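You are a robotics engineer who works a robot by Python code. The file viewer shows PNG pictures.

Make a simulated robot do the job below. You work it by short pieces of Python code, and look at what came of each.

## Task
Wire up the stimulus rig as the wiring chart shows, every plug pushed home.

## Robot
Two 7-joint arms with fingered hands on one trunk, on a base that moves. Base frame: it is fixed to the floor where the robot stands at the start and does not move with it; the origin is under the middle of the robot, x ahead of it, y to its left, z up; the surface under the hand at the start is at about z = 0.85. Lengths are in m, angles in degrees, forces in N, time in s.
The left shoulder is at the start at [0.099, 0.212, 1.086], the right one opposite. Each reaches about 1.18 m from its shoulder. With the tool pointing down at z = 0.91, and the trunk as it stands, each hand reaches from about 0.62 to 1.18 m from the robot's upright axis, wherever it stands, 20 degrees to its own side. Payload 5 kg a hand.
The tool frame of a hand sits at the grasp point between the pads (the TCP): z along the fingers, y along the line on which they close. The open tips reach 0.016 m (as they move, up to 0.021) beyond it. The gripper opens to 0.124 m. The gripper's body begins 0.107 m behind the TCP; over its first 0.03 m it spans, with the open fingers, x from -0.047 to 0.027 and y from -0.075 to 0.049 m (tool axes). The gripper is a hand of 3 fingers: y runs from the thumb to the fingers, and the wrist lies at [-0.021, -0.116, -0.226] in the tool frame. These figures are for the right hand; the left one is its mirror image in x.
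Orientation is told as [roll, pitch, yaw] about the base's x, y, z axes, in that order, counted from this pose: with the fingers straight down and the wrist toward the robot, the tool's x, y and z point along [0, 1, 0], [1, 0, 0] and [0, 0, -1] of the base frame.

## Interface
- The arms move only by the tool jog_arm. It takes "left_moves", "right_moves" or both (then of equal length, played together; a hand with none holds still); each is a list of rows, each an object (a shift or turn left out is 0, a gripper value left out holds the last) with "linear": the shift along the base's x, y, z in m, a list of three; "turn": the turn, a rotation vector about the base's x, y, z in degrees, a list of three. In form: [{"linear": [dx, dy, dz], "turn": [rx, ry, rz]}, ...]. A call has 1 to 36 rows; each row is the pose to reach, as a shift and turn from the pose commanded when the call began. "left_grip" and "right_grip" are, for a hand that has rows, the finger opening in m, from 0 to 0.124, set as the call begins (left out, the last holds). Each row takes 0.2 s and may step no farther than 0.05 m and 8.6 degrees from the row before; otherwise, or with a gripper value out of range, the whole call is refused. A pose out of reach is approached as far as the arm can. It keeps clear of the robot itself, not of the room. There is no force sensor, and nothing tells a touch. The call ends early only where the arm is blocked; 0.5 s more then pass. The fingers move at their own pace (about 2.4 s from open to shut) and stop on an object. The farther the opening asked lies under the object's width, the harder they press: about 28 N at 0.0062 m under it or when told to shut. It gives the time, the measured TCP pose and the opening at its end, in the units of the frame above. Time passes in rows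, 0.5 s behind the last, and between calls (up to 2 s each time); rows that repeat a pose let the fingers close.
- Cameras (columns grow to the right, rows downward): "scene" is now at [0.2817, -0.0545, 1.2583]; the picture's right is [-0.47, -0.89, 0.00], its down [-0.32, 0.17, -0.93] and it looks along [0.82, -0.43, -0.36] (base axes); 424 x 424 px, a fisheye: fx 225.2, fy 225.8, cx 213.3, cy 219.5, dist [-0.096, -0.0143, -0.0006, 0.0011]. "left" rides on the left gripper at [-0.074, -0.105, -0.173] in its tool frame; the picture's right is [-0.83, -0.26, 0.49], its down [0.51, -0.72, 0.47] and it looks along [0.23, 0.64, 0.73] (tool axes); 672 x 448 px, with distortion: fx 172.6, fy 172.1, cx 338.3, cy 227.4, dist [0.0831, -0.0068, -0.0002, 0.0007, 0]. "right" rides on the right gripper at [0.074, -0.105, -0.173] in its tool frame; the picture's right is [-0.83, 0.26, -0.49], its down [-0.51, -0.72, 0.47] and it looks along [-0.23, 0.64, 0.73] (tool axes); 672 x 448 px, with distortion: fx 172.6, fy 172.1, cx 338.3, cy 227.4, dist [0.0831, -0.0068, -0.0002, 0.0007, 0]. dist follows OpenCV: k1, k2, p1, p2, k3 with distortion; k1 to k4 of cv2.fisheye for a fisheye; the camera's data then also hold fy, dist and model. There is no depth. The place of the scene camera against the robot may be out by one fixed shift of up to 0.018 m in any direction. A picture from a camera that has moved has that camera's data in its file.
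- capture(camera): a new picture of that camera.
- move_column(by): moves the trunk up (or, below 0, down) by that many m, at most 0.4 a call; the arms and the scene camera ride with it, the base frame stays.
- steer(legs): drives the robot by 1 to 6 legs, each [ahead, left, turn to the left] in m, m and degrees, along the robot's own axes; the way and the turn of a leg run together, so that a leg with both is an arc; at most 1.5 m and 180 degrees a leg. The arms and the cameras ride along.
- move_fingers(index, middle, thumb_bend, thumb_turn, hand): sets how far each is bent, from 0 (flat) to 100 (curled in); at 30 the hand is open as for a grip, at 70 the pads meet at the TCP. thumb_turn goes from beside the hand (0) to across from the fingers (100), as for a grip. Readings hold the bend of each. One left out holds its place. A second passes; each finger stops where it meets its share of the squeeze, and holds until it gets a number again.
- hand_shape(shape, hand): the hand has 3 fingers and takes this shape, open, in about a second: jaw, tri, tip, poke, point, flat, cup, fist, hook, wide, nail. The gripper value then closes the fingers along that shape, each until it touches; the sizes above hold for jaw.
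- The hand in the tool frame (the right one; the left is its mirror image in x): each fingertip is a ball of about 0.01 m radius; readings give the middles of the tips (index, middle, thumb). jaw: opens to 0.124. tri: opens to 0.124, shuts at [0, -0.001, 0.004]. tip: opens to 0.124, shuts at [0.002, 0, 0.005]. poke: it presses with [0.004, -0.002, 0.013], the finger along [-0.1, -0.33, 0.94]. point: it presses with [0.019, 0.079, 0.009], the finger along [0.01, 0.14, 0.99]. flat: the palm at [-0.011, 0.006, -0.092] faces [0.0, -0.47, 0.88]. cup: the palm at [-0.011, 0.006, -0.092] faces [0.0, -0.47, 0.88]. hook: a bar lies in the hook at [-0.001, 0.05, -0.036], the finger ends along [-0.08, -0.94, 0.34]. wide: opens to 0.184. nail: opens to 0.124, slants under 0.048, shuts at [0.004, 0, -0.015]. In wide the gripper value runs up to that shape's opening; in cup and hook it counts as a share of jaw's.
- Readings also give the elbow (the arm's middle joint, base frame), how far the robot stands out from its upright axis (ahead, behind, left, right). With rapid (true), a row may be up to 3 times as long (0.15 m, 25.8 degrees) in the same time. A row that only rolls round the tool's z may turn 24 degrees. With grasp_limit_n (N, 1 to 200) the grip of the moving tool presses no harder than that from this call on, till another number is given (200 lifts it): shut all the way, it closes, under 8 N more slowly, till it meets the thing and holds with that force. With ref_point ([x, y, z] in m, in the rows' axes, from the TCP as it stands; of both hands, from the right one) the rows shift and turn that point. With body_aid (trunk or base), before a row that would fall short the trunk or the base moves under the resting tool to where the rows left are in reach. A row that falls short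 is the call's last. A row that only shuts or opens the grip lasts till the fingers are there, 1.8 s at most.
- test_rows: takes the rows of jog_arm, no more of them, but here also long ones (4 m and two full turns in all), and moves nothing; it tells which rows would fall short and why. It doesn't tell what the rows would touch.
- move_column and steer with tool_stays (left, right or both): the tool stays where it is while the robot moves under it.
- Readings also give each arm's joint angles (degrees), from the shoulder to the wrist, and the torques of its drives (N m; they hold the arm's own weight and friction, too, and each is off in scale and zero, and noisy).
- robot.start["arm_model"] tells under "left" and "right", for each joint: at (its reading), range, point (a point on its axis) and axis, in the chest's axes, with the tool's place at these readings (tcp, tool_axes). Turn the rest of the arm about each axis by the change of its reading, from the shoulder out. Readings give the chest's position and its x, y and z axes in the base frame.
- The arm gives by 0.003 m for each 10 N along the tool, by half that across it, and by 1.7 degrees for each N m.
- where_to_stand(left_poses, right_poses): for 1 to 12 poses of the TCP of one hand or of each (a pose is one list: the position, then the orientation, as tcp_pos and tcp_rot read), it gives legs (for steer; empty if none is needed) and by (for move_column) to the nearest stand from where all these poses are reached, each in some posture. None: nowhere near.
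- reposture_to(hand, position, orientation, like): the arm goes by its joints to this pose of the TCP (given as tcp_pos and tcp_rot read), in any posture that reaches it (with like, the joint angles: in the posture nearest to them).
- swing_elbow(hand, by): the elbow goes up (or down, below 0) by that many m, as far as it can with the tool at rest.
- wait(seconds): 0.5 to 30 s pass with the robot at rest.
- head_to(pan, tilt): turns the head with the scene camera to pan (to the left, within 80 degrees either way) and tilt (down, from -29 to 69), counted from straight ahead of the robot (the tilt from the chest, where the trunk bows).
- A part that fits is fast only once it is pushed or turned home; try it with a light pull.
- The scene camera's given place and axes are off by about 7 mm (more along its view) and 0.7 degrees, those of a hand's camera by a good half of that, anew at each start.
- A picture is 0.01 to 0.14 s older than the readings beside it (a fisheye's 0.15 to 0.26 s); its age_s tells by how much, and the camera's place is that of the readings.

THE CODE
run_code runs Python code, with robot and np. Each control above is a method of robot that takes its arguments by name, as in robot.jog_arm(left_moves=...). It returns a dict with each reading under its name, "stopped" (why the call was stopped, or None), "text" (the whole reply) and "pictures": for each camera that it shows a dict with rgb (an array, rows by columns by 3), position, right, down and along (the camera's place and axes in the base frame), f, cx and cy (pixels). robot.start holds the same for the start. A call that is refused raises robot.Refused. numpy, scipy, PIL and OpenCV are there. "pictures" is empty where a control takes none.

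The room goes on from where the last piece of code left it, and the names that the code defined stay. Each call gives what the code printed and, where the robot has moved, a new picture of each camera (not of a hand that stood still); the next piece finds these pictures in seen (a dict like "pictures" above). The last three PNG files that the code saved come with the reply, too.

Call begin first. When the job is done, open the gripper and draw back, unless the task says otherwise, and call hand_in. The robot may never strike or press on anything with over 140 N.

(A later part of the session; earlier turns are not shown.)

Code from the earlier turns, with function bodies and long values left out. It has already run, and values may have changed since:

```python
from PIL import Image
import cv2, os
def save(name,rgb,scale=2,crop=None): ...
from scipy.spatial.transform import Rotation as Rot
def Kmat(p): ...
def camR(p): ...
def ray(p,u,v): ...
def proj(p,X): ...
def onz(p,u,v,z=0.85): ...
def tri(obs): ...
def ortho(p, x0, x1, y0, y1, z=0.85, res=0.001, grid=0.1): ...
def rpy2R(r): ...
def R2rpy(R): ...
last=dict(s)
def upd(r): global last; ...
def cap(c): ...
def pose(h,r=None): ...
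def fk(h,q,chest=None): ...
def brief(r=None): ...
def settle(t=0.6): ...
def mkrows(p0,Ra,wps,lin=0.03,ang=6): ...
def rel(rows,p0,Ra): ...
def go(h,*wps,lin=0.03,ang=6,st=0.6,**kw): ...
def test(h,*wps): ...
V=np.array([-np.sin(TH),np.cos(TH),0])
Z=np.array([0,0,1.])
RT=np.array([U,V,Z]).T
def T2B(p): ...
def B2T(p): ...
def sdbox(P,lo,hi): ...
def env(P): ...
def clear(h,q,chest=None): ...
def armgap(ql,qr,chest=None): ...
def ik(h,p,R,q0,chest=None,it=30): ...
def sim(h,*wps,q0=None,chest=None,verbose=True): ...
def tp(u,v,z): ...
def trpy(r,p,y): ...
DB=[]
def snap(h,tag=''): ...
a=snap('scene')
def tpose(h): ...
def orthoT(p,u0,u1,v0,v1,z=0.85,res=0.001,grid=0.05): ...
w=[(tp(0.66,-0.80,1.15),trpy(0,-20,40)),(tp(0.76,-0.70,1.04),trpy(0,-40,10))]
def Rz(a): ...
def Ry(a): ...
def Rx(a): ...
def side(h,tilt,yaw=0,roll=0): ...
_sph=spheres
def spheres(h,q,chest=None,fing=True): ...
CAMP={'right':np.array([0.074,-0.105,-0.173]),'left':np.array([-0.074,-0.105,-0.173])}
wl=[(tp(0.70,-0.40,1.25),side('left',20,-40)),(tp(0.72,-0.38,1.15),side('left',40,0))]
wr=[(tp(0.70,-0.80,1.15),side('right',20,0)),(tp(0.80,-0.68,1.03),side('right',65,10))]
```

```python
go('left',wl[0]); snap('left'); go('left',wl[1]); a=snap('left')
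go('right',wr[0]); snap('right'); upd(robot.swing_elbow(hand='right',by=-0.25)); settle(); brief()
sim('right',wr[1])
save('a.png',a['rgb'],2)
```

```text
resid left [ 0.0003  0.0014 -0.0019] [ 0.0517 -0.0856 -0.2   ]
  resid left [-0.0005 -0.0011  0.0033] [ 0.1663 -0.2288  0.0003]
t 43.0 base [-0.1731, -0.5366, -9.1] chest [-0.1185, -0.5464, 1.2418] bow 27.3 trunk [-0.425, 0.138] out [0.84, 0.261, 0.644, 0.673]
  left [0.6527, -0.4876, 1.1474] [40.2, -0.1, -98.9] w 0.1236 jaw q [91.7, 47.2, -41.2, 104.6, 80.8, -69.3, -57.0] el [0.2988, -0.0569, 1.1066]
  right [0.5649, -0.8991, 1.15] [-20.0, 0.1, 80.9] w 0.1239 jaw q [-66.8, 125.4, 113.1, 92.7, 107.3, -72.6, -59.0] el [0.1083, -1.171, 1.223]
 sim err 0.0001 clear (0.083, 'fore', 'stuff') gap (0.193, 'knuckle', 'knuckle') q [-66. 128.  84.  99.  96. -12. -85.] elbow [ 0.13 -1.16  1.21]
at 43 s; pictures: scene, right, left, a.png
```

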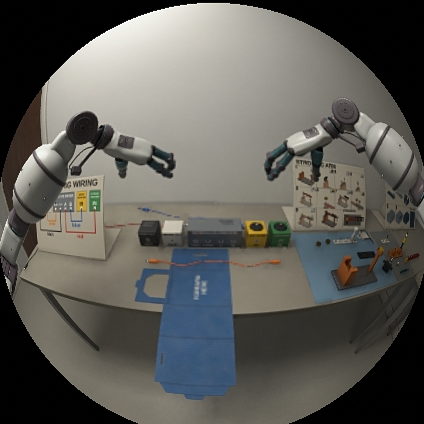

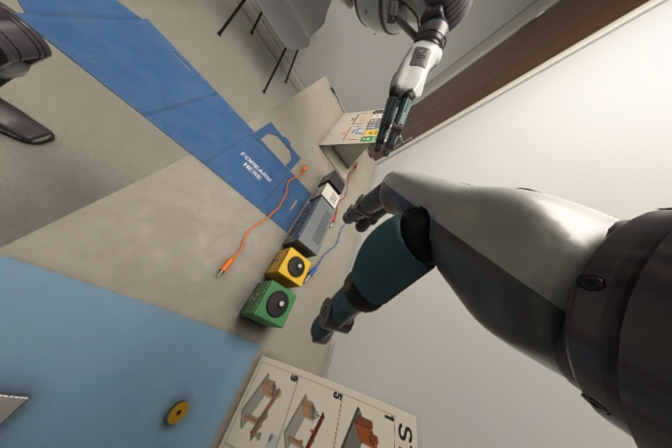

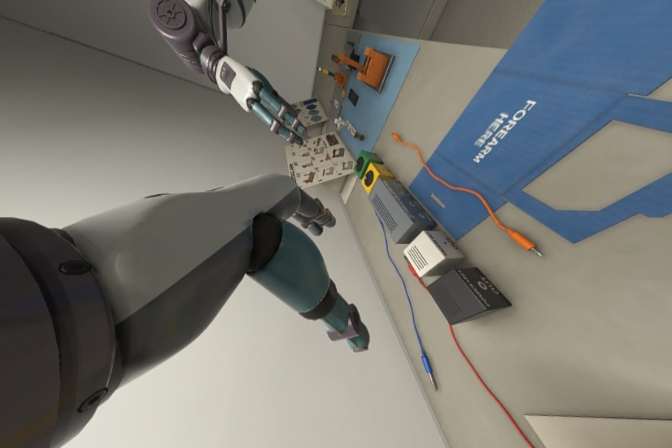

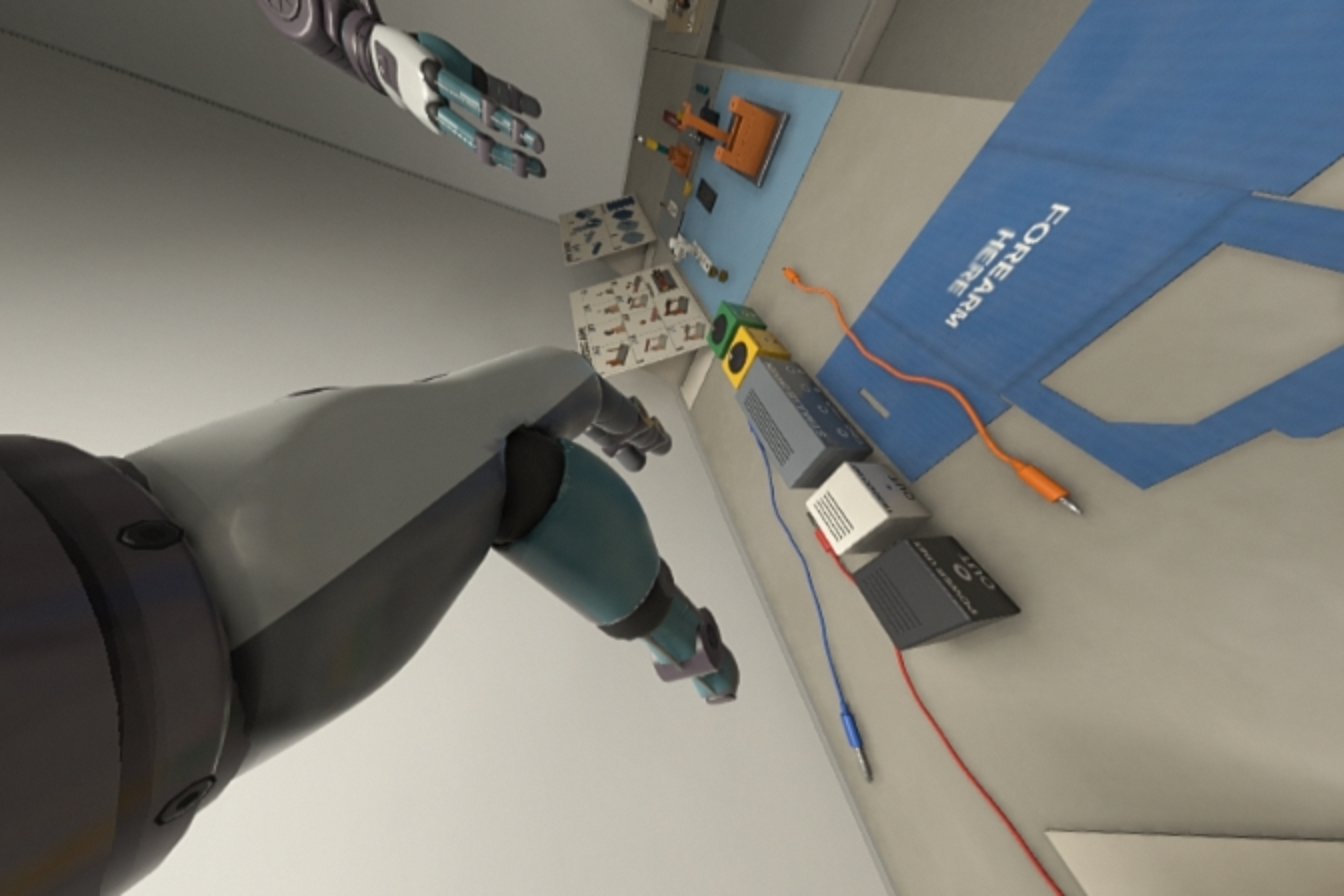

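```python
tgt=(tp(0.70,-0.76,1.17),side('right',40,0))
q1,e=ik('right',*tgt,last['left_joint angles']); print(q1,e)
q0=np.array(last['right_joint angles'])
for a_ in np.linspace(0,1,7):
    q=q0+(q1-q0)*a_; t,R,pts,_=fk('right',q); print(B2T(t),B2T(pts[3]),clear('right',q),armgap(last['left_joint angles'],q))
```

```text
[ 92.3003  50.0177 -39.3143 106.6431  83.8467 -71.0815 -56.8106] 3.095027390368237e-06
[ 0.7008 -0.8024  1.1504] [ 0.2896 -1.1413  1.2228] (0.095, 'knuckle', 'stuff') (0.267, 'knuckle', 'knuckle')
[ 0.6741 -0.9811  1.2201] [ 0.1885 -1.1973  1.3133] (0.11, 'knuckle', 'stuff') (0.273, 'upper', 'upper')
[ 0.6029 -1.1403  1.2352] [ 0.0748 -1.2352  1.3089] (0.154, 'knuckle', 'stuff') (0.273, 'upper', 'upper')
[ 0.5529 -1.2087  1.1754] [ 0.0135 -1.2489  1.2274] (0.162, 'knuckle', 'stuff') (0.273, 'upper', 'upper')
[ 0.5812 -1.1507  1.1014] [ 0.0429 -1.2343  1.1261] (0.123, 'knuckle', 'stuff') (0.273, 'upper', 'upper')
[ 0.6584 -0.9815  1.0965] [ 0.1533 -1.1909  1.0746] (0.066, 'knuckle', 'stuff') (0.273, 'upper', 'upper')
[ 0.7  -0.76  1.17] [ 0.2908 -1.1224  1.1183] (0.138, 'knuckle', 'stuff') (0.226, 'knuckle', 'knuckle')
at 43 s; pictures: none, as the robot has not moved
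```

```python
def repost(h,p,R,like):
    r=upd(robot.reposture_to(hand=h,position=[float(x) for x in p],orientation=[float(x) for x in R2rpy(R)],like=[float(x) for x in like])); settle(); return r
go('right',(tp(0.66,-0.80,1.30),side('right',40,-10)))
tgt=(tp(0.66,-0.78,1.30),side('right',40,-10))
q1,e=ik('right',*tgt,last['left_joint angles']); print(q1,e)
try:
    r=repost('right',*tgt,q1); print(r['text'][:100])
except Exception as ex: print(ex)
brief()
```

```text
[104.565   50.1359 -37.9227 108.654   82.0418 -81.495  -41.6287] 1.5262408160982265e-06
it found no way there; nothing moved
t 45.2 base [-0.1731, -0.5366, -9.1] chest [-0.1201, -0.5457, 1.2423] bow 27.4 trunk [-0.425, 0.138] out [0.84, 0.261, 0.644, 0.704]
  left [0.653, -0.4873, 1.1477] [40.2, -0.1, -98.9] w 0.1236 jaw q [91.8, 47.2, -41.2, 104.6, 80.8, -69.3, -57.0] el [0.2988, -0.0569, 1.1066]
  right [0.5273, -0.8942, 1.2999] [-40.0, 0.1, 70.9] w 0.1239 jaw q [-40.6, 117.2, 95.0, 107.9, 99.1, -58.1, -44.2] el [0.0288, -1.2001, 1.3287]
at 45 s; pictures: scene, right
```

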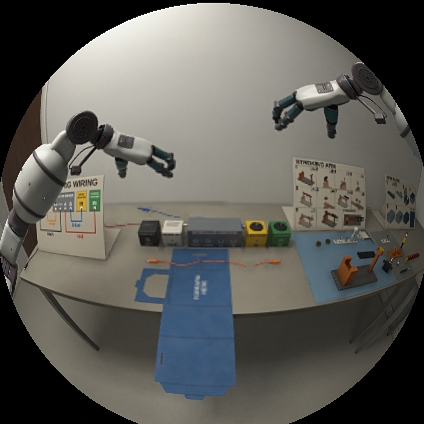

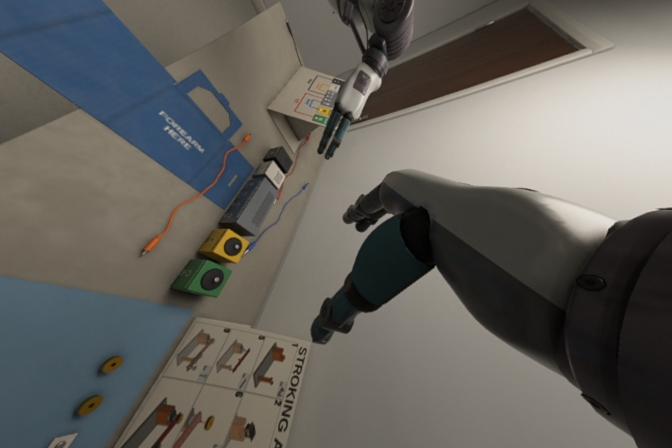

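```python
q0=np.array(last['right_joint angles'])
for a_ in np.linspace(0,1,7):
    q=q0+(q1-q0)*a_; t,R,pts,_=fk('right',q); print(B2T(t),B2T(pts[3]),clear('right',q))
for a_ in (0.33,0.66,1.0):
    q=q0+(q1-q0)*a_; t,R,pts,_=fk('right',q)
    try:
        r=repost('right',t,R,q); print(last['right_joint angles'])
    except Exception as ex: print(ex); break
brief()
```

```text
[ 0.6606 -0.8018  1.3006] [ 0.2152 -1.179   1.3284] (0.234, 'knuckle', 'stuff')
[ 0.6239 -0.9764  1.3332] [ 0.106  -1.2201  1.3441] (0.233, 'knuckle', 'stuff')
[ 0.5698 -1.1039  1.3155] [ 0.028  -1.244   1.2892] (0.245, 'knuckle', 'stuff')
[ 0.5516 -1.142   1.258 ] [ 0.0175 -1.247   1.1997] (0.22, 'knuckle', 'stuff')
[ 0.5875 -1.081   1.216 ] [ 0.0816 -1.2271  1.1267] (0.172, 'knuckle', 'stuff')
[ 0.6404 -0.9447  1.2331] [ 0.1939 -1.1848  1.1158] (0.161, 'knuckle', 'stuff')
[ 0.66 -0.78  1.3 ] [ 0.3052 -1.123   1.1868] (0.21, 'upper', 'stuff')
[2.6, 94.7, 56.4, 108.1, 93.2, -66.4, -43.7]
[7.9, 89.8, 41.3, 108.5, 100.1, -55.6, -43.8]
[137.7, 61.1, -83.0, 108.6, 97.2, -58.5, -41.4]
t 60.9 base [-0.1731, -0.5366, -9.1] chest [-0.1195, -0.5454, 1.2391] bow 27.5 trunk [-0.425, 0.138] out [0.839, 0.262, 0.643, 0.697]
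  left [0.6526, -0.4872, 1.1478] [40.2, -0.1, -98.9] w 0.1236 jaw q [91.9, 47.0, -40.7, 104.7, 80.7, -69.7, -56.9] el [0.2994, -0.0616, 1.1046]
  right [0.5313, -0.8738, 1.2952] [-39.7, 0.0, 71.0] w 0.1239 jaw q [137.7, 61.1, -83.0, 108.6, 97.2, -58.5, -41.4] el [0.0437, -1.1929, 1.3249]
at 61 s; pictures: scene, right
```

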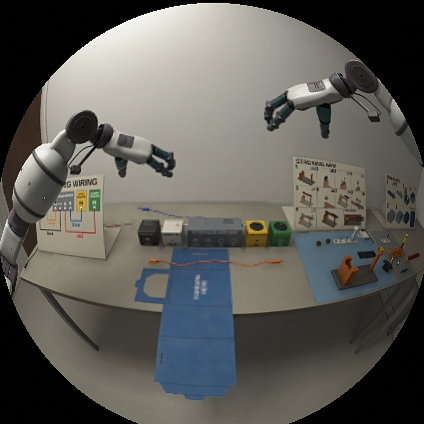

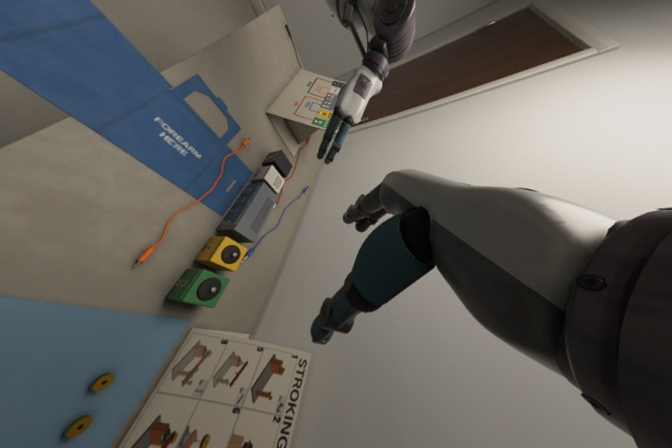

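```python
upd(robot.swing_elbow(hand='right',by=-0.14)); settle()
wr=[(tp(0.72,-0.74,1.15),side('right',50,0)),(tp(0.79,-0.68,1.02),side('right',75,10))]
sim('right',*wr); test('right',*wr)
print(B2T(wr[-1][0]+wr[-1][1]@CAMP['right']))
go('right',wr[0]); snap('right'); brief()
sim('right',wr[1])
```

```text
sim err 0.0000 clear (0.137, 'knuckle', 'stuff') gap (0.204, 'knuckle', 'knuckle') q [ 90.  51. -42. 110.  76. -60. -59.] elbow [ 0.1  -1.16  1.1 ]
 sim err 0.0001 clear (-0.024, 'fore', 'stuff') gap (0.187, 'knuckle', 'knuckle') q [ 74.  45. -45. 103.  76. -28. -94.] elbow [ 0.08 -1.12  1.  ]
every row is in reach
right fingertips at the last pose, as now bent (base frame): [[0.674, -0.724, 1.01], [0.681, -0.723, 1.033], [0.677, -0.867, 1.019]]
[ 0.6248 -0.8157  0.9933]
  resid right [ 0.0011 -0.0017 -0.0008] [ 0.0156  0.0988 -0.    ]
t 66.0 base [-0.1731, -0.5366, -9.1] chest [-0.1184, -0.5459, 1.2388] bow 27.6 trunk [-0.425, 0.138] out [0.839, 0.262, 0.643, 0.663]
  left [0.6523, -0.4867, 1.1478] [40.2, -0.1, -98.9] w 0.1236 jaw q [92.1, 47.0, -40.8, 104.7, 80.8, -69.7, -56.9] el [0.2994, -0.0616, 1.1046]
  right [0.5943, -0.8418, 1.1508] [-50.1, 0.0, 81.0] w 0.1239 jaw q [89.0, 50.4, -40.9, 110.2, 75.7, -61.0, -58.6] el [0.1009, -1.155, 1.0956]
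 sim err 0.0001 clear (-0.025, 'fore', 'stuff') gap (0.186, 'knuckle', 'knuckle') q [ 73.  45. -44. 103.  76. -28. -95.] elbow [ 0.08 -1.12  1.  ]
at 66 s; pictures: scene, right
```

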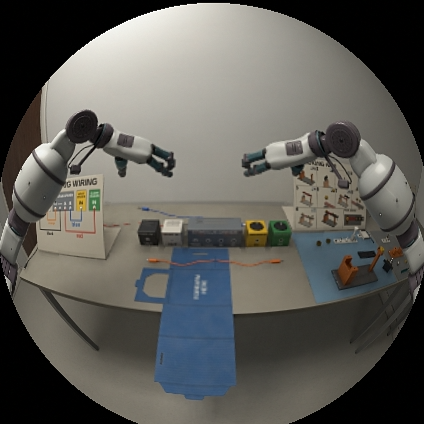

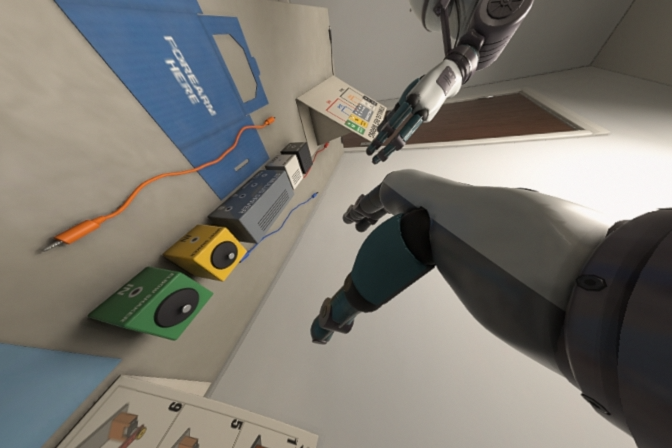

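```python
def plane_view(p,O,ex,ey,w,h,res,interp=cv2.INTER_CUBIC):
    # O centre; ex to the right, ey downward
    xs=(np.arange(int(round(w/res)))+0.5)*res-w/2; ys=(np.arange(int(round(h/res)))+0.5)*res-h/2
    X,Y=np.meshgrid(xs,ys); P=O+X.ravel()[:,None]*ex+Y.ravel()[:,None]*ey
    uv=proj(p,P).astype(np.float32)
    return np.ascontiguousarray(cv2.remap(p['rgb'],uv[:,0].reshape(X.shape),uv[:,1].reshape(X.shape),interp))
def face(p,u=0.75,v0=-0.29,v1=-0.89,res=0.0004):
    im=plane_view(p,tp(u,(v0+v1)/2,0.89),-V,-Z,abs(v0-v1),0.12,res)
    for v in np.arange(np.ceil(v1*50)/50,v0,0.02):
        c=int((v0-v)/res); cv2.line(im,(c,0),(c,6),(255,255,0),1)
        if abs(round(v*100))%10==0: cv2.putText(im,'%.2f'%v,(c-20,20),0,0.45,(255,255,0),1)
    for z in np.arange(0.84,0.95,0.01):
        r=int((0.95-z)/res); cv2.line(im,(0,r),(8 if round(z*100)%5 else 20,r),(255,255,0),1)
    return im
def look(p,X,fov=40,n=600,up=Z):
    d=X-p['position']; D=np.linalg.norm(d); d/=D; ex=np.cross(d,up); ex/=np.linalg.norm(ex); ey=np.cross(d,ex)
    w=2*D*np.tan(np.radians(fov/2)); return plane_view(p,X,ex,ey,w,w,w/n)
_env=env
def env(P):
    d=_env(P); T=B2T(P)
    d['stuff']=np.minimum(sdbox(T,[0.52,-1.6,0.85],[0.68,-0.97,0.96]),sdbox(T,[0.78,-1.6,0.85],[1.05,-0.91,1.13]))
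    d['sheet']=sdbox(T,[0.19,-0.62,0.845],[0.5,-0.42,0.853])
    return d
upd(robot.swing_elbow(hand='right',by=0.07)); settle()
go('left',(tp(0.68,-0.30,1.20),side('left',40,-10))); snap('left')
w=(tp(0.78,-0.64,1.02),side('right',75,0))
sim('right',w)
```

```text
resid left [ 0.0009 -0.0017  0.0019] [ 0.1038 -0.198  -0.1998]
 sim err 0.0000 clear (0.061, 'fore', 'stuff') gap (0.253, 'knuckle', 'knuckle') q [ 81.  45. -59. 108.  31. -27. -45.] elbow [ 0.11 -1.12  1.03]
at 70 s; pictures: scene, left
```

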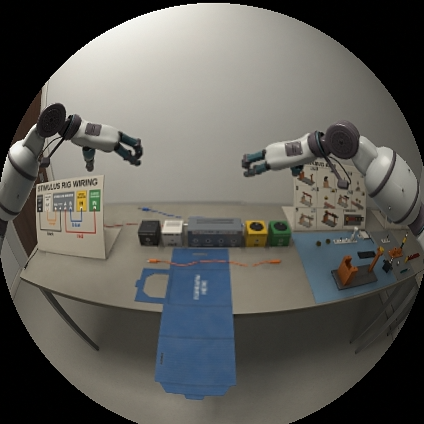

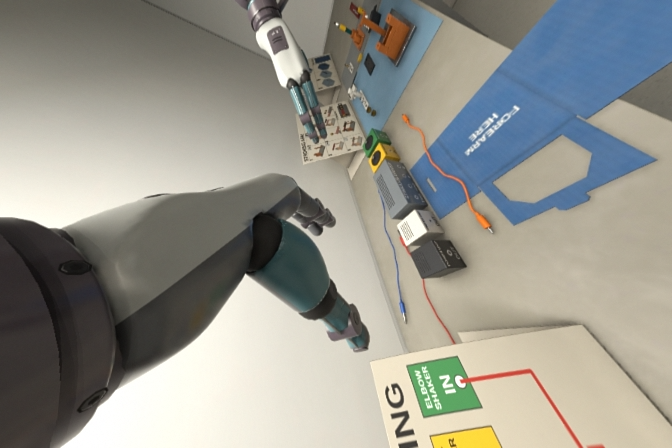

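```python
go('right',w); a=snap('right'); brief()
go('right',(tp(0.78,-0.52,1.01),side('right',80,0))); b=snap('right'); brief(); print(clear('right',last['right_joint angles']))
Image.fromarray(np.vstack([face(a),face(b)])).save('a.png')
save('b.png',a['rgb'],2);save('c.png',b['rgb'],2)
```

```text
resid right [-0.0008  0.003   0.0006] [ 0.0828 -0.1146  0.3001]
t 72.0 base [-0.173, -0.5366, -9.1] chest [-0.1195, -0.5463, 1.2419] bow 27.4 trunk [-0.425, 0.138] out [0.893, 0.261, 0.69, 0.623]
  left [0.6238, -0.4007, 1.1981] [39.8, -0.1, -88.8] w 0.1236 jaw q [92.6, 55.5, -36.4, 110.3, 80.5, -72.8, -47.7] el [0.2632, -0.0061, 1.134]
  right [0.6711, -0.7571, 1.0194] [-74.9, 0.1, 80.7] w 0.1237 jaw q [80.6, 45.1, -57.8, 108.1, 32.6, -27.7, -46.5] el [0.1106, -1.1195, 1.0325]
t 74.1 base [-0.173, -0.5366, -9.1] chest [-0.1194, -0.5455, 1.2407] bow 27.4 trunk [-0.425, 0.138] out [0.891, 0.261, 0.69, 0.517]
  left [0.6236, -0.4008, 1.1982] [40.0, -0.2, -88.9] w 0.1236 jaw q [92.6, 55.5, -36.4, 110.3, 80.5, -72.8, -47.7] el [0.2626, -0.0058, 1.136]
  right [0.6902, -0.6346, 1.0088] [-79.9, 0.1, 81.1] w 0.1237 jaw q [75.4, 30.1, -55.1, 105.5, 15.3, -32.8, -44.3] el [0.1564, -1.022, 0.961]
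(0.071, 'knuckle', 'boxes')
at 74 s; pictures: scene, right, a.png, b.png, c.png
```

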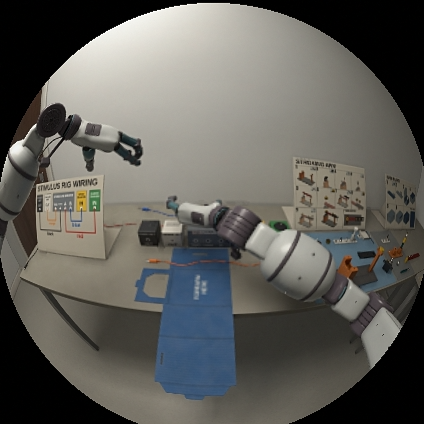

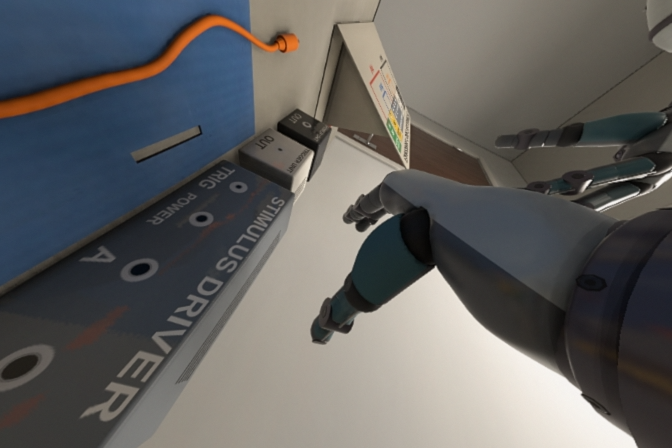

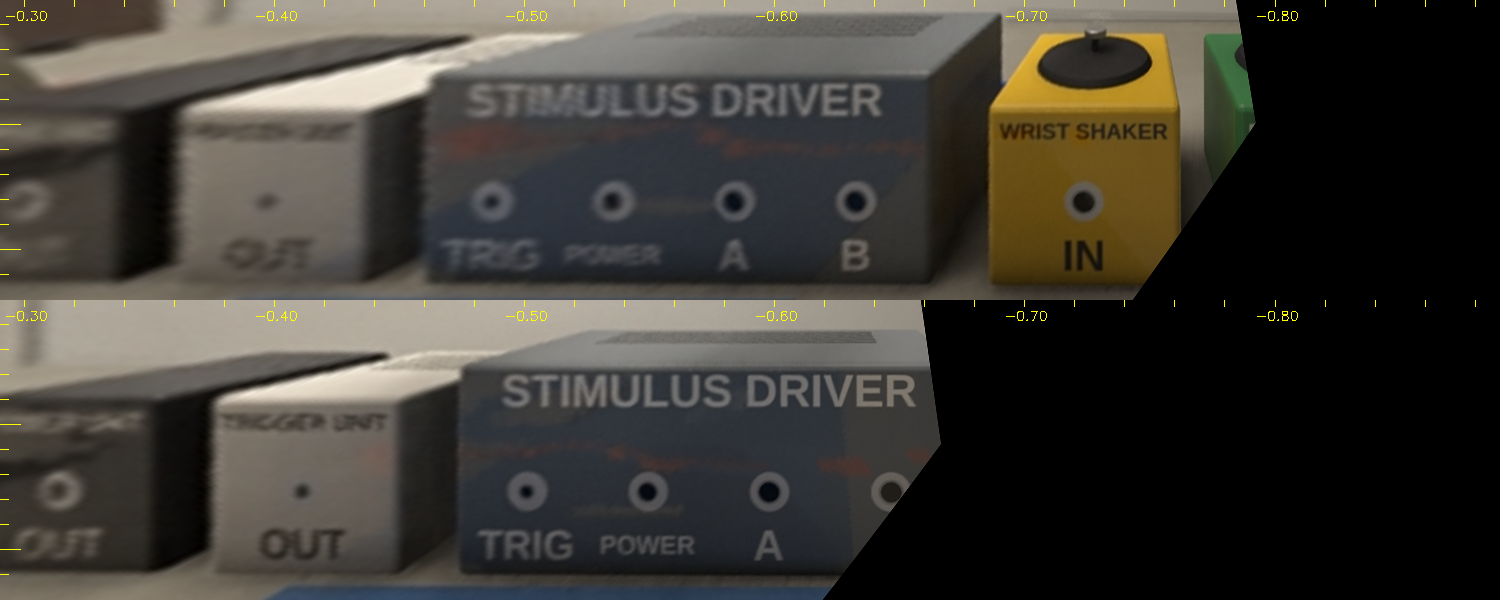

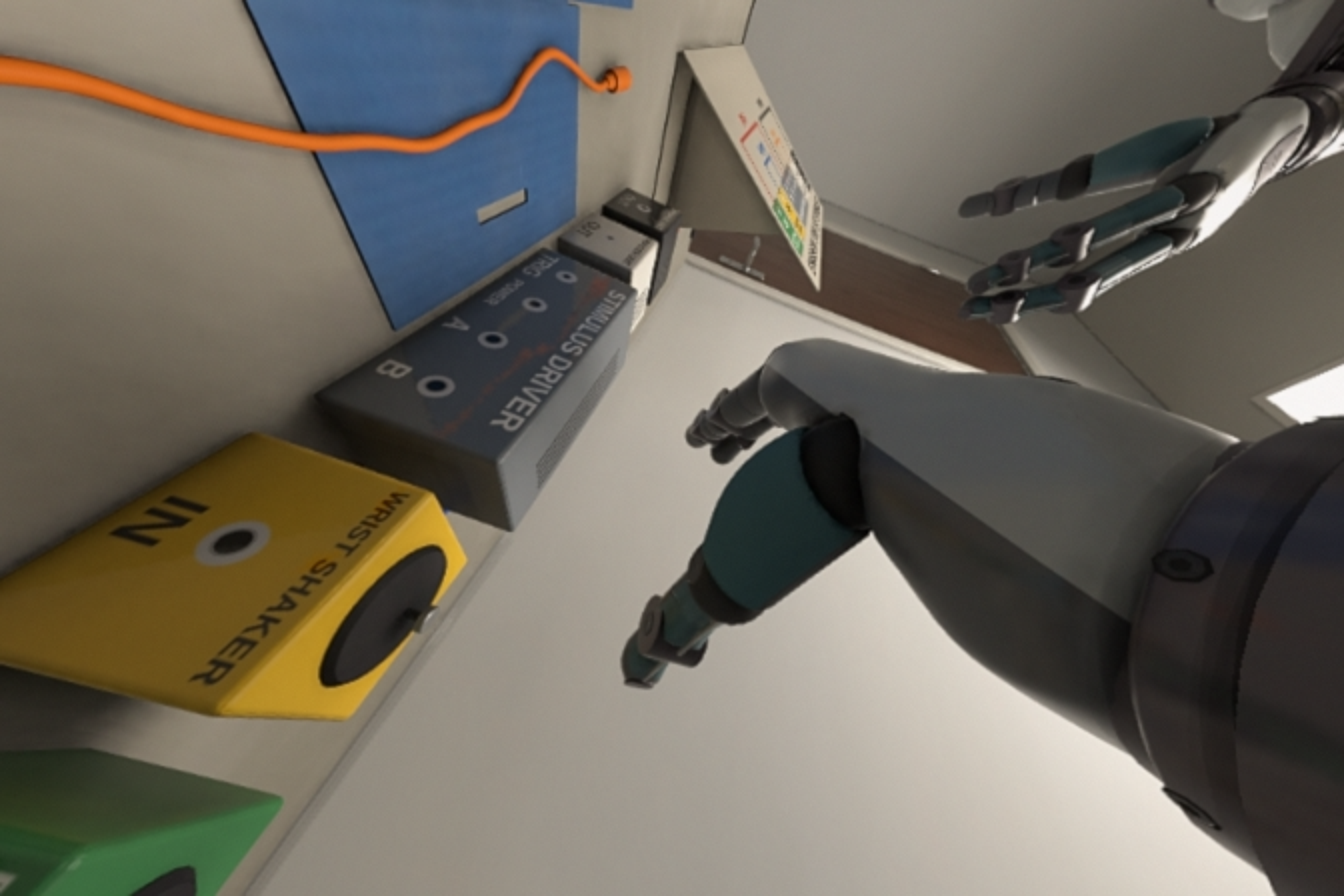

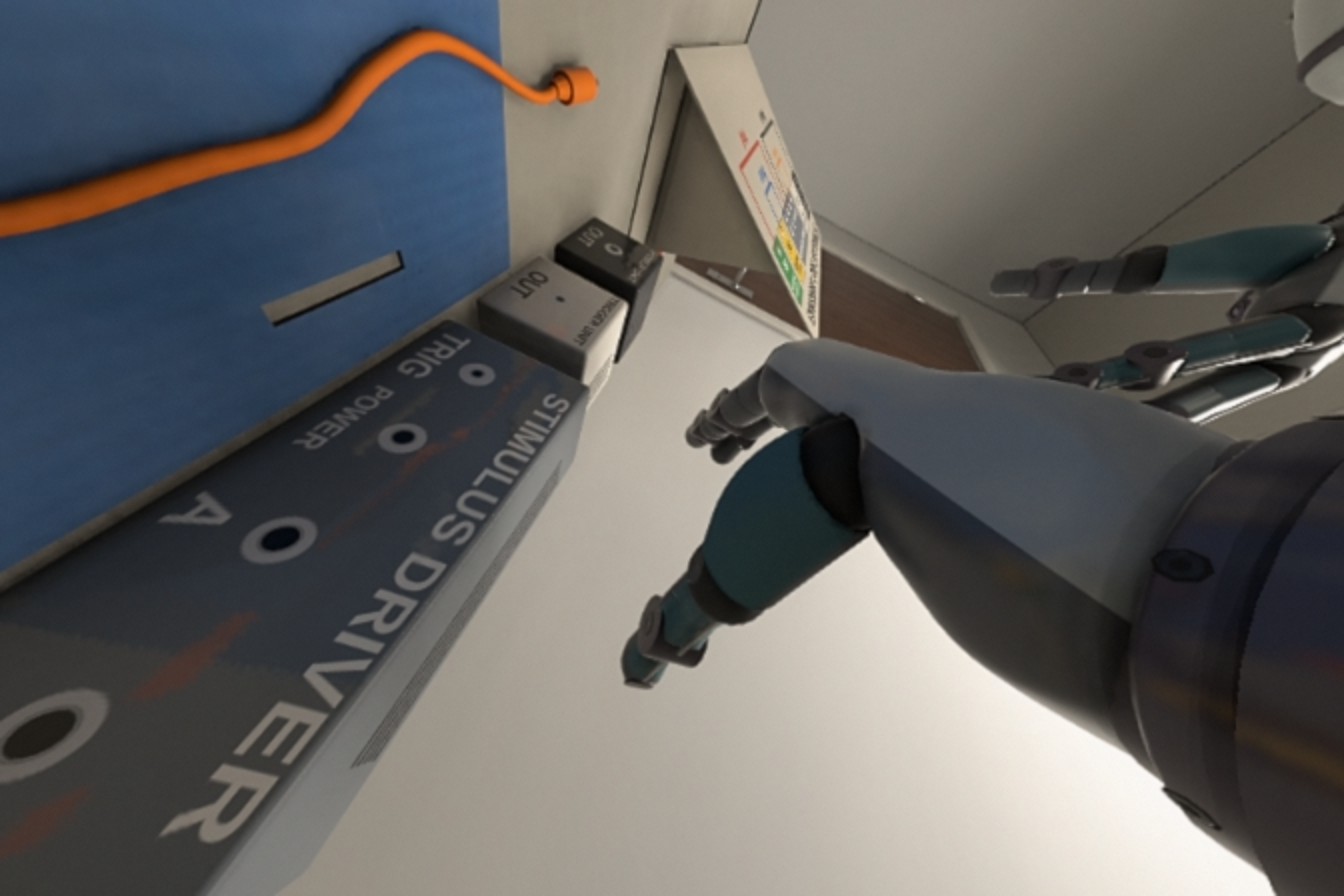

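```python
def simq(h,*wps):
    q=np.array(last[h+'_joint angles'],float); p0,Ra=fk(h,q)[:2]
    o='left' if h=='right' else 'right'; worst=(9,);em=0;gap=(9,)
    for w in wps:
        w=(np.array(w[0]) if w[0] is not None else p0,(Ra if w[1] is None else (rpy2R(w[1]) if np.ndim(w[1])==1 else w[1])))
        for p,R in mkrows(p0,Ra,[w],0.04,8):
            q,e=ik(h,p,R,q);em=max(em,e);worst=min(worst,clear(h,q))
            gap=min(gap,armgap(*((q,last[o+'_joint angles']) if h=='left' else (last[o+'_joint angles'],q))))
        p0,Ra=w
    return q,em,worst,gap
def sgo(h,*wps,mc=0.025,mg=0.03,**kw):
    q,em,worst,gap=simq(h,*wps)
    if em>0.004 or worst[0]<mc or gap[0]<mg:
        raise RuntimeError('unsafe %s %s %s %s'%(np.round(q),em,worst,gap))
    r=go(h,*wps,**kw)
    c=clear(h,last[h+'_joint angles'])
    print(h,*tpose(h),'q',last[h+'_joint angles'],'elz',last[h+'_elbow'][2],c)
    return r
for p in DB:
    if p['cam']!='scene':
        t,R=p['tool']; print(p['cam'],(p['position']-t)@R,(R.T@p['along']))
for w in [(tp(0.76,-0.74,1.05),side('right',70,0)),(tp(0.76,-0.76,1.04),side('right',55,-40)),(tp(0.72,-0.76,1.0),trpy(0,-30,0)),(tp(0.70,-0.62,0.99),trpy(0,-30,-20)),(tp(0.68,-0.60,0.96),side('right',30,-20))]:
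    sgo('right',w,st=1.0); snap('right','cal')
Image.fromarray(np.vstack([face(p,0.735,res=0.0005) for p in DB[-5:]])).save('a.png')
```

```text
right [ 0.0734 -0.1045 -0.1719] [-0.2324  0.64    0.7323]
right [ 0.0737 -0.1044 -0.1726] [-0.2312  0.6405  0.7323]
left [-0.074  -0.107  -0.1724] [0.2318 0.6431 0.7299]
right [ 0.075  -0.1052 -0.1727] [-0.2326  0.6407  0.7317]
left [-0.0744 -0.1043 -0.1731] [0.2331 0.6396 0.7325]
right [ 0.0736 -0.1047 -0.1726] [-0.2324  0.6399  0.7325]
left [-0.074  -0.1054 -0.1727] [0.2326 0.6409 0.7316]
left [-0.0757 -0.1034 -0.1741] [0.2327 0.6416 0.7308]
right [ 0.0741 -0.106  -0.1713] [-0.2319  0.6416  0.7311]
right [ 0.0743 -0.1048 -0.1726] [-0.2298  0.6399  0.7332]
left [-0.0738 -0.1058 -0.1724] [0.2312 0.6432 0.7299]
right [ 0.0732 -0.1029 -0.1727] [-0.2312  0.6426  0.7304]
right [ 0.074  -0.1034 -0.1732] [-0.2339  0.6393  0.7325]
  resid right [ 0.002   0.0013 -0.0012] [-0.083   0.1145  0.1001]
right [ 0.7582 -0.7416  1.0512] [-70.1  -0.1  89.9] q [88.0, 58.3, -62.8, 110.9, 53.5, -24.1, -54.2] elz 1.1076 (0.101, 'fore', 'stuff')
  resid right [ 0.0007 -0.0019 -0.0011] [ 0.2726 -0.1603 -0.2003]
right [ 0.7591 -0.7582  1.0411] [-55.1   0.3  50.2] q [83.6, 42.4, -51.4, 112.7, 21.0, -72.4, -13.7] elz 1.0399 (0.099, 'fore', 'stuff')
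  resid right [-0.0022 -0.0003  0.0008] [-0.3092  0.2533  0.3994]
right [ 0.7221 -0.7594  0.9992] [  0.4 -30.2  -0.6] q [60.1, 36.0, -27.4, 118.8, 9.9, -71.3, 40.5] elz 0.9106 (0.078, 'fore', 'stuff')
right [ 0.6995 -0.6207  0.9899] [ -0.1 -29.6 -19.9] q [65.8, 15.4, -41.5, 115.0, -20.5, -97.4, 51.8] elz 0.8784 (0.072, 'fore', 'table')
right [ 0.6794 -0.5997  0.9604] [-29.9  -0.3  70.1] q [81.9, 35.7, -52.4, 111.5, 48.2, -69.9, -19.3] elz 1.0127 (0.083, 'fore', 'stuff')
at 92 s; pictures: scene, right, a.png
```

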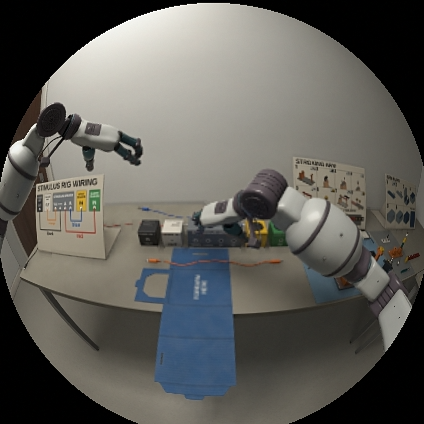

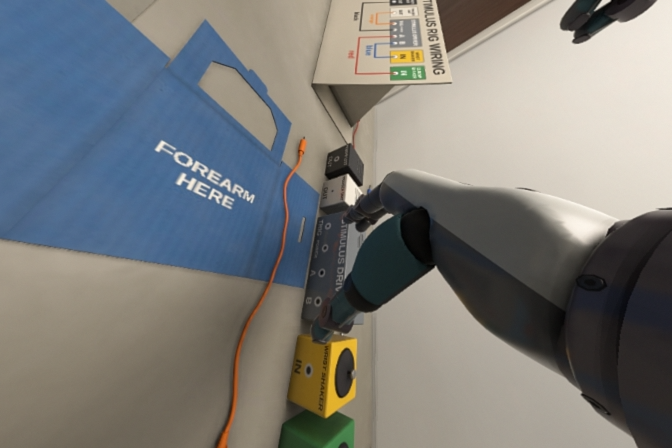

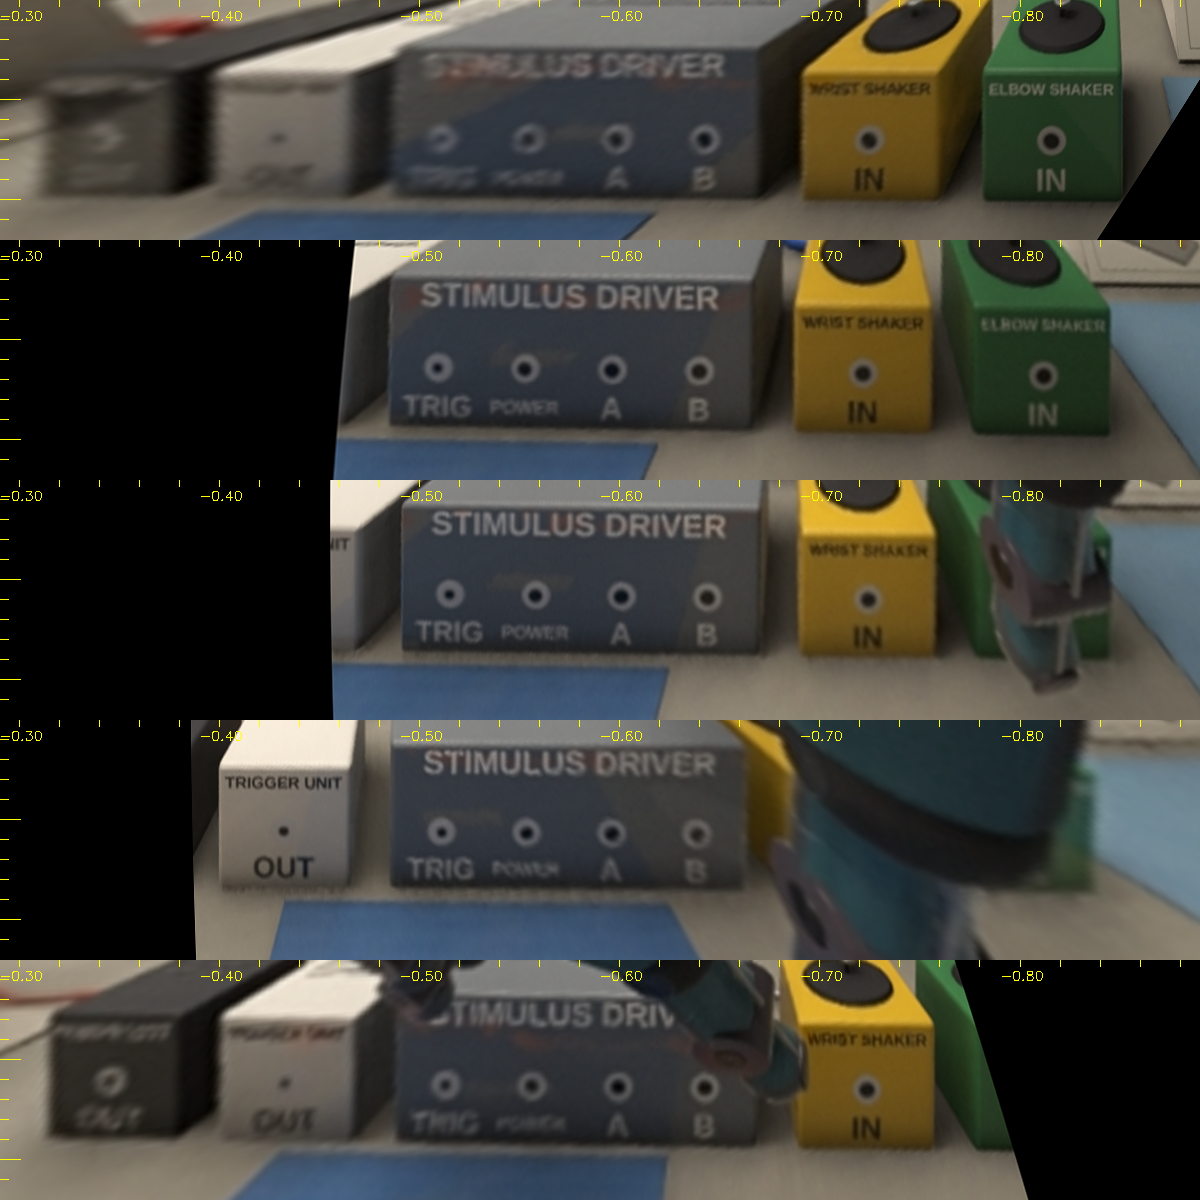

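```python
r=robot.capture(camera='right'); print([k for k in r]); print(r['text'])
for i in range(8):
    settle(0.5); p=cap('right'); t,R=pose('right')
    print(last['clock'],B2T(t),last['right_tcp_rot'],last['chest position'],(p['position']-t)@R,R.T@p['along'],p['position'])
```

```text
['stopped', 'text', 'taken', 'pictures']
taken
92.7 [ 0.6794 -0.5997  0.9604] [-29.9, -0.3, 61.1] [-0.1184, -0.5463, 1.2403] [ 0.0728 -0.105  -0.1711] [-0.2292  0.6414  0.7323] [ 0.3963 -0.7193  1.0719]
93.2 [ 0.6794 -0.5997  0.9604] [-29.9, -0.3, 61.1] [-0.1184, -0.5463, 1.2403] [ 0.0728 -0.105  -0.1711] [-0.2292  0.6414  0.7322] [ 0.3963 -0.7193  1.0719]
93.7 [ 0.6794 -0.5997  0.9604] [-29.9, -0.3, 61.1] [-0.1184, -0.5463, 1.2403] [ 0.0728 -0.105  -0.1711] [-0.2292  0.6414  0.7323] [ 0.3963 -0.7193  1.0719]
94.2 [ 0.6794 -0.5997  0.9604] [-29.9, -0.3, 61.1] [-0.1184, -0.5463, 1.2403] [ 0.0728 -0.105  -0.1711] [-0.2292  0.6414  0.7322] [ 0.3963 -0.7193  1.0719]
94.8 [ 0.6794 -0.5997  0.9604] [-29.9, -0.3, 61.1] [-0.1184, -0.5463, 1.2403] [ 0.0728 -0.105  -0.1711] [-0.2292  0.6414  0.7323] [ 0.3963 -0.7193  1.0719]
95.3 [ 0.6794 -0.5997  0.9604] [-29.9, -0.3, 61.1] [-0.1184, -0.5463, 1.2403] [ 0.0728 -0.105  -0.1711] [-0.2292  0.6414  0.7323] [ 0.3963 -0.7193  1.0719]
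95.8 [ 0.6794 -0.5997  0.9604] [-29.9, -0.3, 61.1] [-0.1184, -0.5463, 1.2403] [ 0.0728 -0.105  -0.1711] [-0.2292  0.6414  0.7323] [ 0.3963 -0.7193  1.0719]
96.3 [ 0.6794 -0.5997  0.9604] [-29.9, -0.3, 61.1] [-0.1184, -0.5463, 1.2403] [ 0.0728 -0.105  -0.1711] [-0.2292  0.6414  0.7322] [ 0.3963 -0.7193  1.0719]
at 96 s; pictures: scene
```

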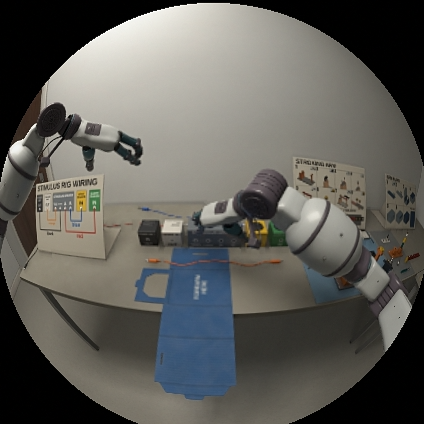

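```python
sgo('right',(tp(0.66,-0.80,1.15),side('right',30,-20)),st=1.0); snap('right','cal')
n0=len(DB)
for w in [(tp(0.74,-0.40,1.06),side('left',70,0)),(tp(0.78,-0.48,1.02),side('left',75,0)),(tp(0.78,-0.60,1.01),side('left',80,0)),(tp(0.76,-0.40,1.04),side('left',55,-40)),(tp(0.72,-0.38,1.01),trpy(0,-30,0)),(tp(0.70,-0.48,1.0),trpy(0,-25,10)),(tp(0.68,-0.52,0.96),side('left',30,-20))]:
    sgo('left',w,st=1.0); snap('left','cal')
Image.fromarray(np.vstack([face(p,0.735,res=0.0005) for p in DB[n0:]])).save('a.png')
```

```text
resid right [-0.0013  0.0014 -0.0022] [ 0.2717  0.0784 -0.2003]
right [ 0.6615 -0.8012  1.1522] [-30.2   0.2  70.2] q [92.0, 53.9, -39.3, 112.4, 75.7, -77.2, -32.1] elz 1.122 (0.177, 'knuckle', 'stuff')
left [ 0.7409 -0.4     1.0607] [ 69.8   0.2 -89.9] q [73.1, 50.3, -41.3, 114.5, 53.2, -37.7, -62.3] elz 1.021 (0.141, 'knuckle', 'boxes')
  resid left [0.0008 0.0004 0.0028] [-0.3432 -0.2494 -0.0008]
left [ 0.7793 -0.4805  1.0172] [ 74.7   0.3 -90. ] q [70.9, 38.8, -43.7, 108.5, 38.9, -34.5, -61.8] elz 0.9594 (0.084, 'knuckle', 'boxes')
  resid left [ 0.0008  0.001  -0.0026] [0.1617 0.3793 0.0997]
left [ 0.7793 -0.6011  1.0126] [ 80.4  -0.1 -90.1] q [67.8, 24.0, -44.0, 105.9, 21.2, -36.2, -60.0] elz 0.9014 (0.055, 'fore', 'table')
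  resid left [-0.0012 -0.0023 -0.0011] [ 0.1027 -0.1716  0.2   ]
left [ 0.7609 -0.3976  1.0411] [ 54.8   0.  -50.2] q [67.6, 19.9, -26.3, 111.8, 8.4, -81.3, -37.3] elz 0.9024 (0.087, 'fore', 'table')
Traceback (most recent call last):
  File "code23", line 5, in <module>
    sgo('left',w,st=1.0); snap('left','cal')
    ~~~^^^^^^^^^^^^^^^^^
  File "code21", line 15, in sgo
    raise RuntimeError('unsafe %s %s %s %s'%(np.round(q),em,worst,gap))
RuntimeError: unsafe [ 53.   2.  -3. 119.  -1. -77.   3.] 9.194063348385272e-07 (0.022, 'fore', 'sheet') (0.249, 'palm', 'knuckle')
at 110 s; pictures: scene, right, left
```

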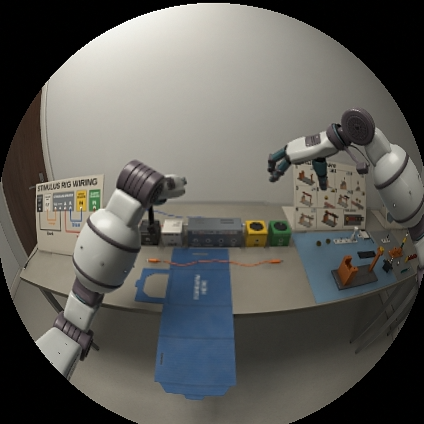

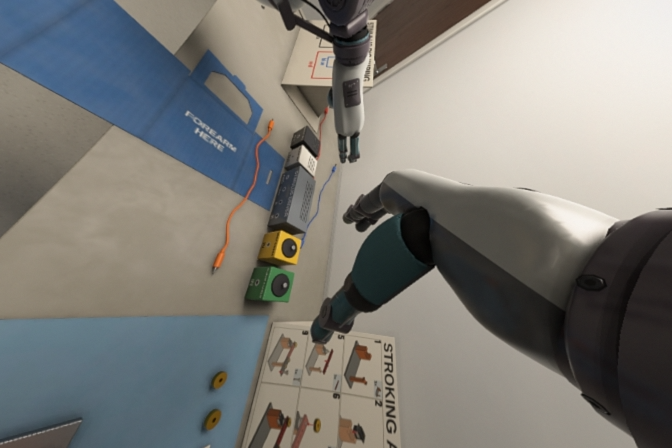

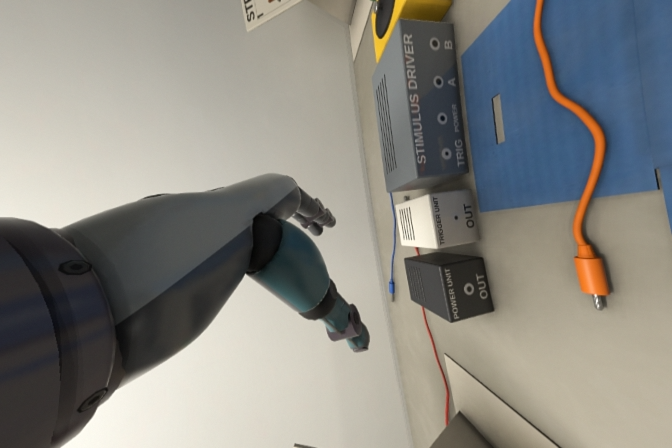

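```python
def elbow(h,z):
    d=z-last[h+'_elbow'][2]
    if abs(d)>0.02: upd(robot.swing_elbow(hand=h,by=float(d))); settle()
elbow('left',1.04); snap('left','cal')
for w in [(tp(0.72,-0.38,1.01),trpy(0,-30,0)),(tp(0.70,-0.48,1.0),trpy(0,-25,10)),(tp(0.68,-0.52,0.96),side('left',30,-20))]:
    sgo('left',w,st=1.0); snap('left','cal')
Image.fromarray(np.vstack([face(p,0.735,res=0.0005) for p in DB[n0:]])).save('a.png')
```

```text
left [ 0.7197 -0.3806  1.0094] [  0.3 -30.1   0. ] q [61.8, 33.1, -28.4, 119.2, 8.2, -74.7, 39.6] elz 0.9067 (0.111, 'fore', 'table')
left [ 0.7002 -0.4815  1.0005] [  0.  -25.4   9.9] q [66.2, 19.7, -36.7, 117.6, -6.2, -93.0, 45.6] elz 0.8898 (0.083, 'fore', 'table')
  resid left [-0.0009 -0.0019 -0.0001] [-0.1962 -0.0387 -0.3   ]
left [ 0.6806 -0.518   0.9601] [ 30.    0.2 -69.7] q [80.4, 34.2, -50.5, 111.4, 46.6, -71.9, -19.8] elz 1.0005 (0.086, 'knuckle', 'boxes')
at 123 s; pictures: scene, left, a.png
```

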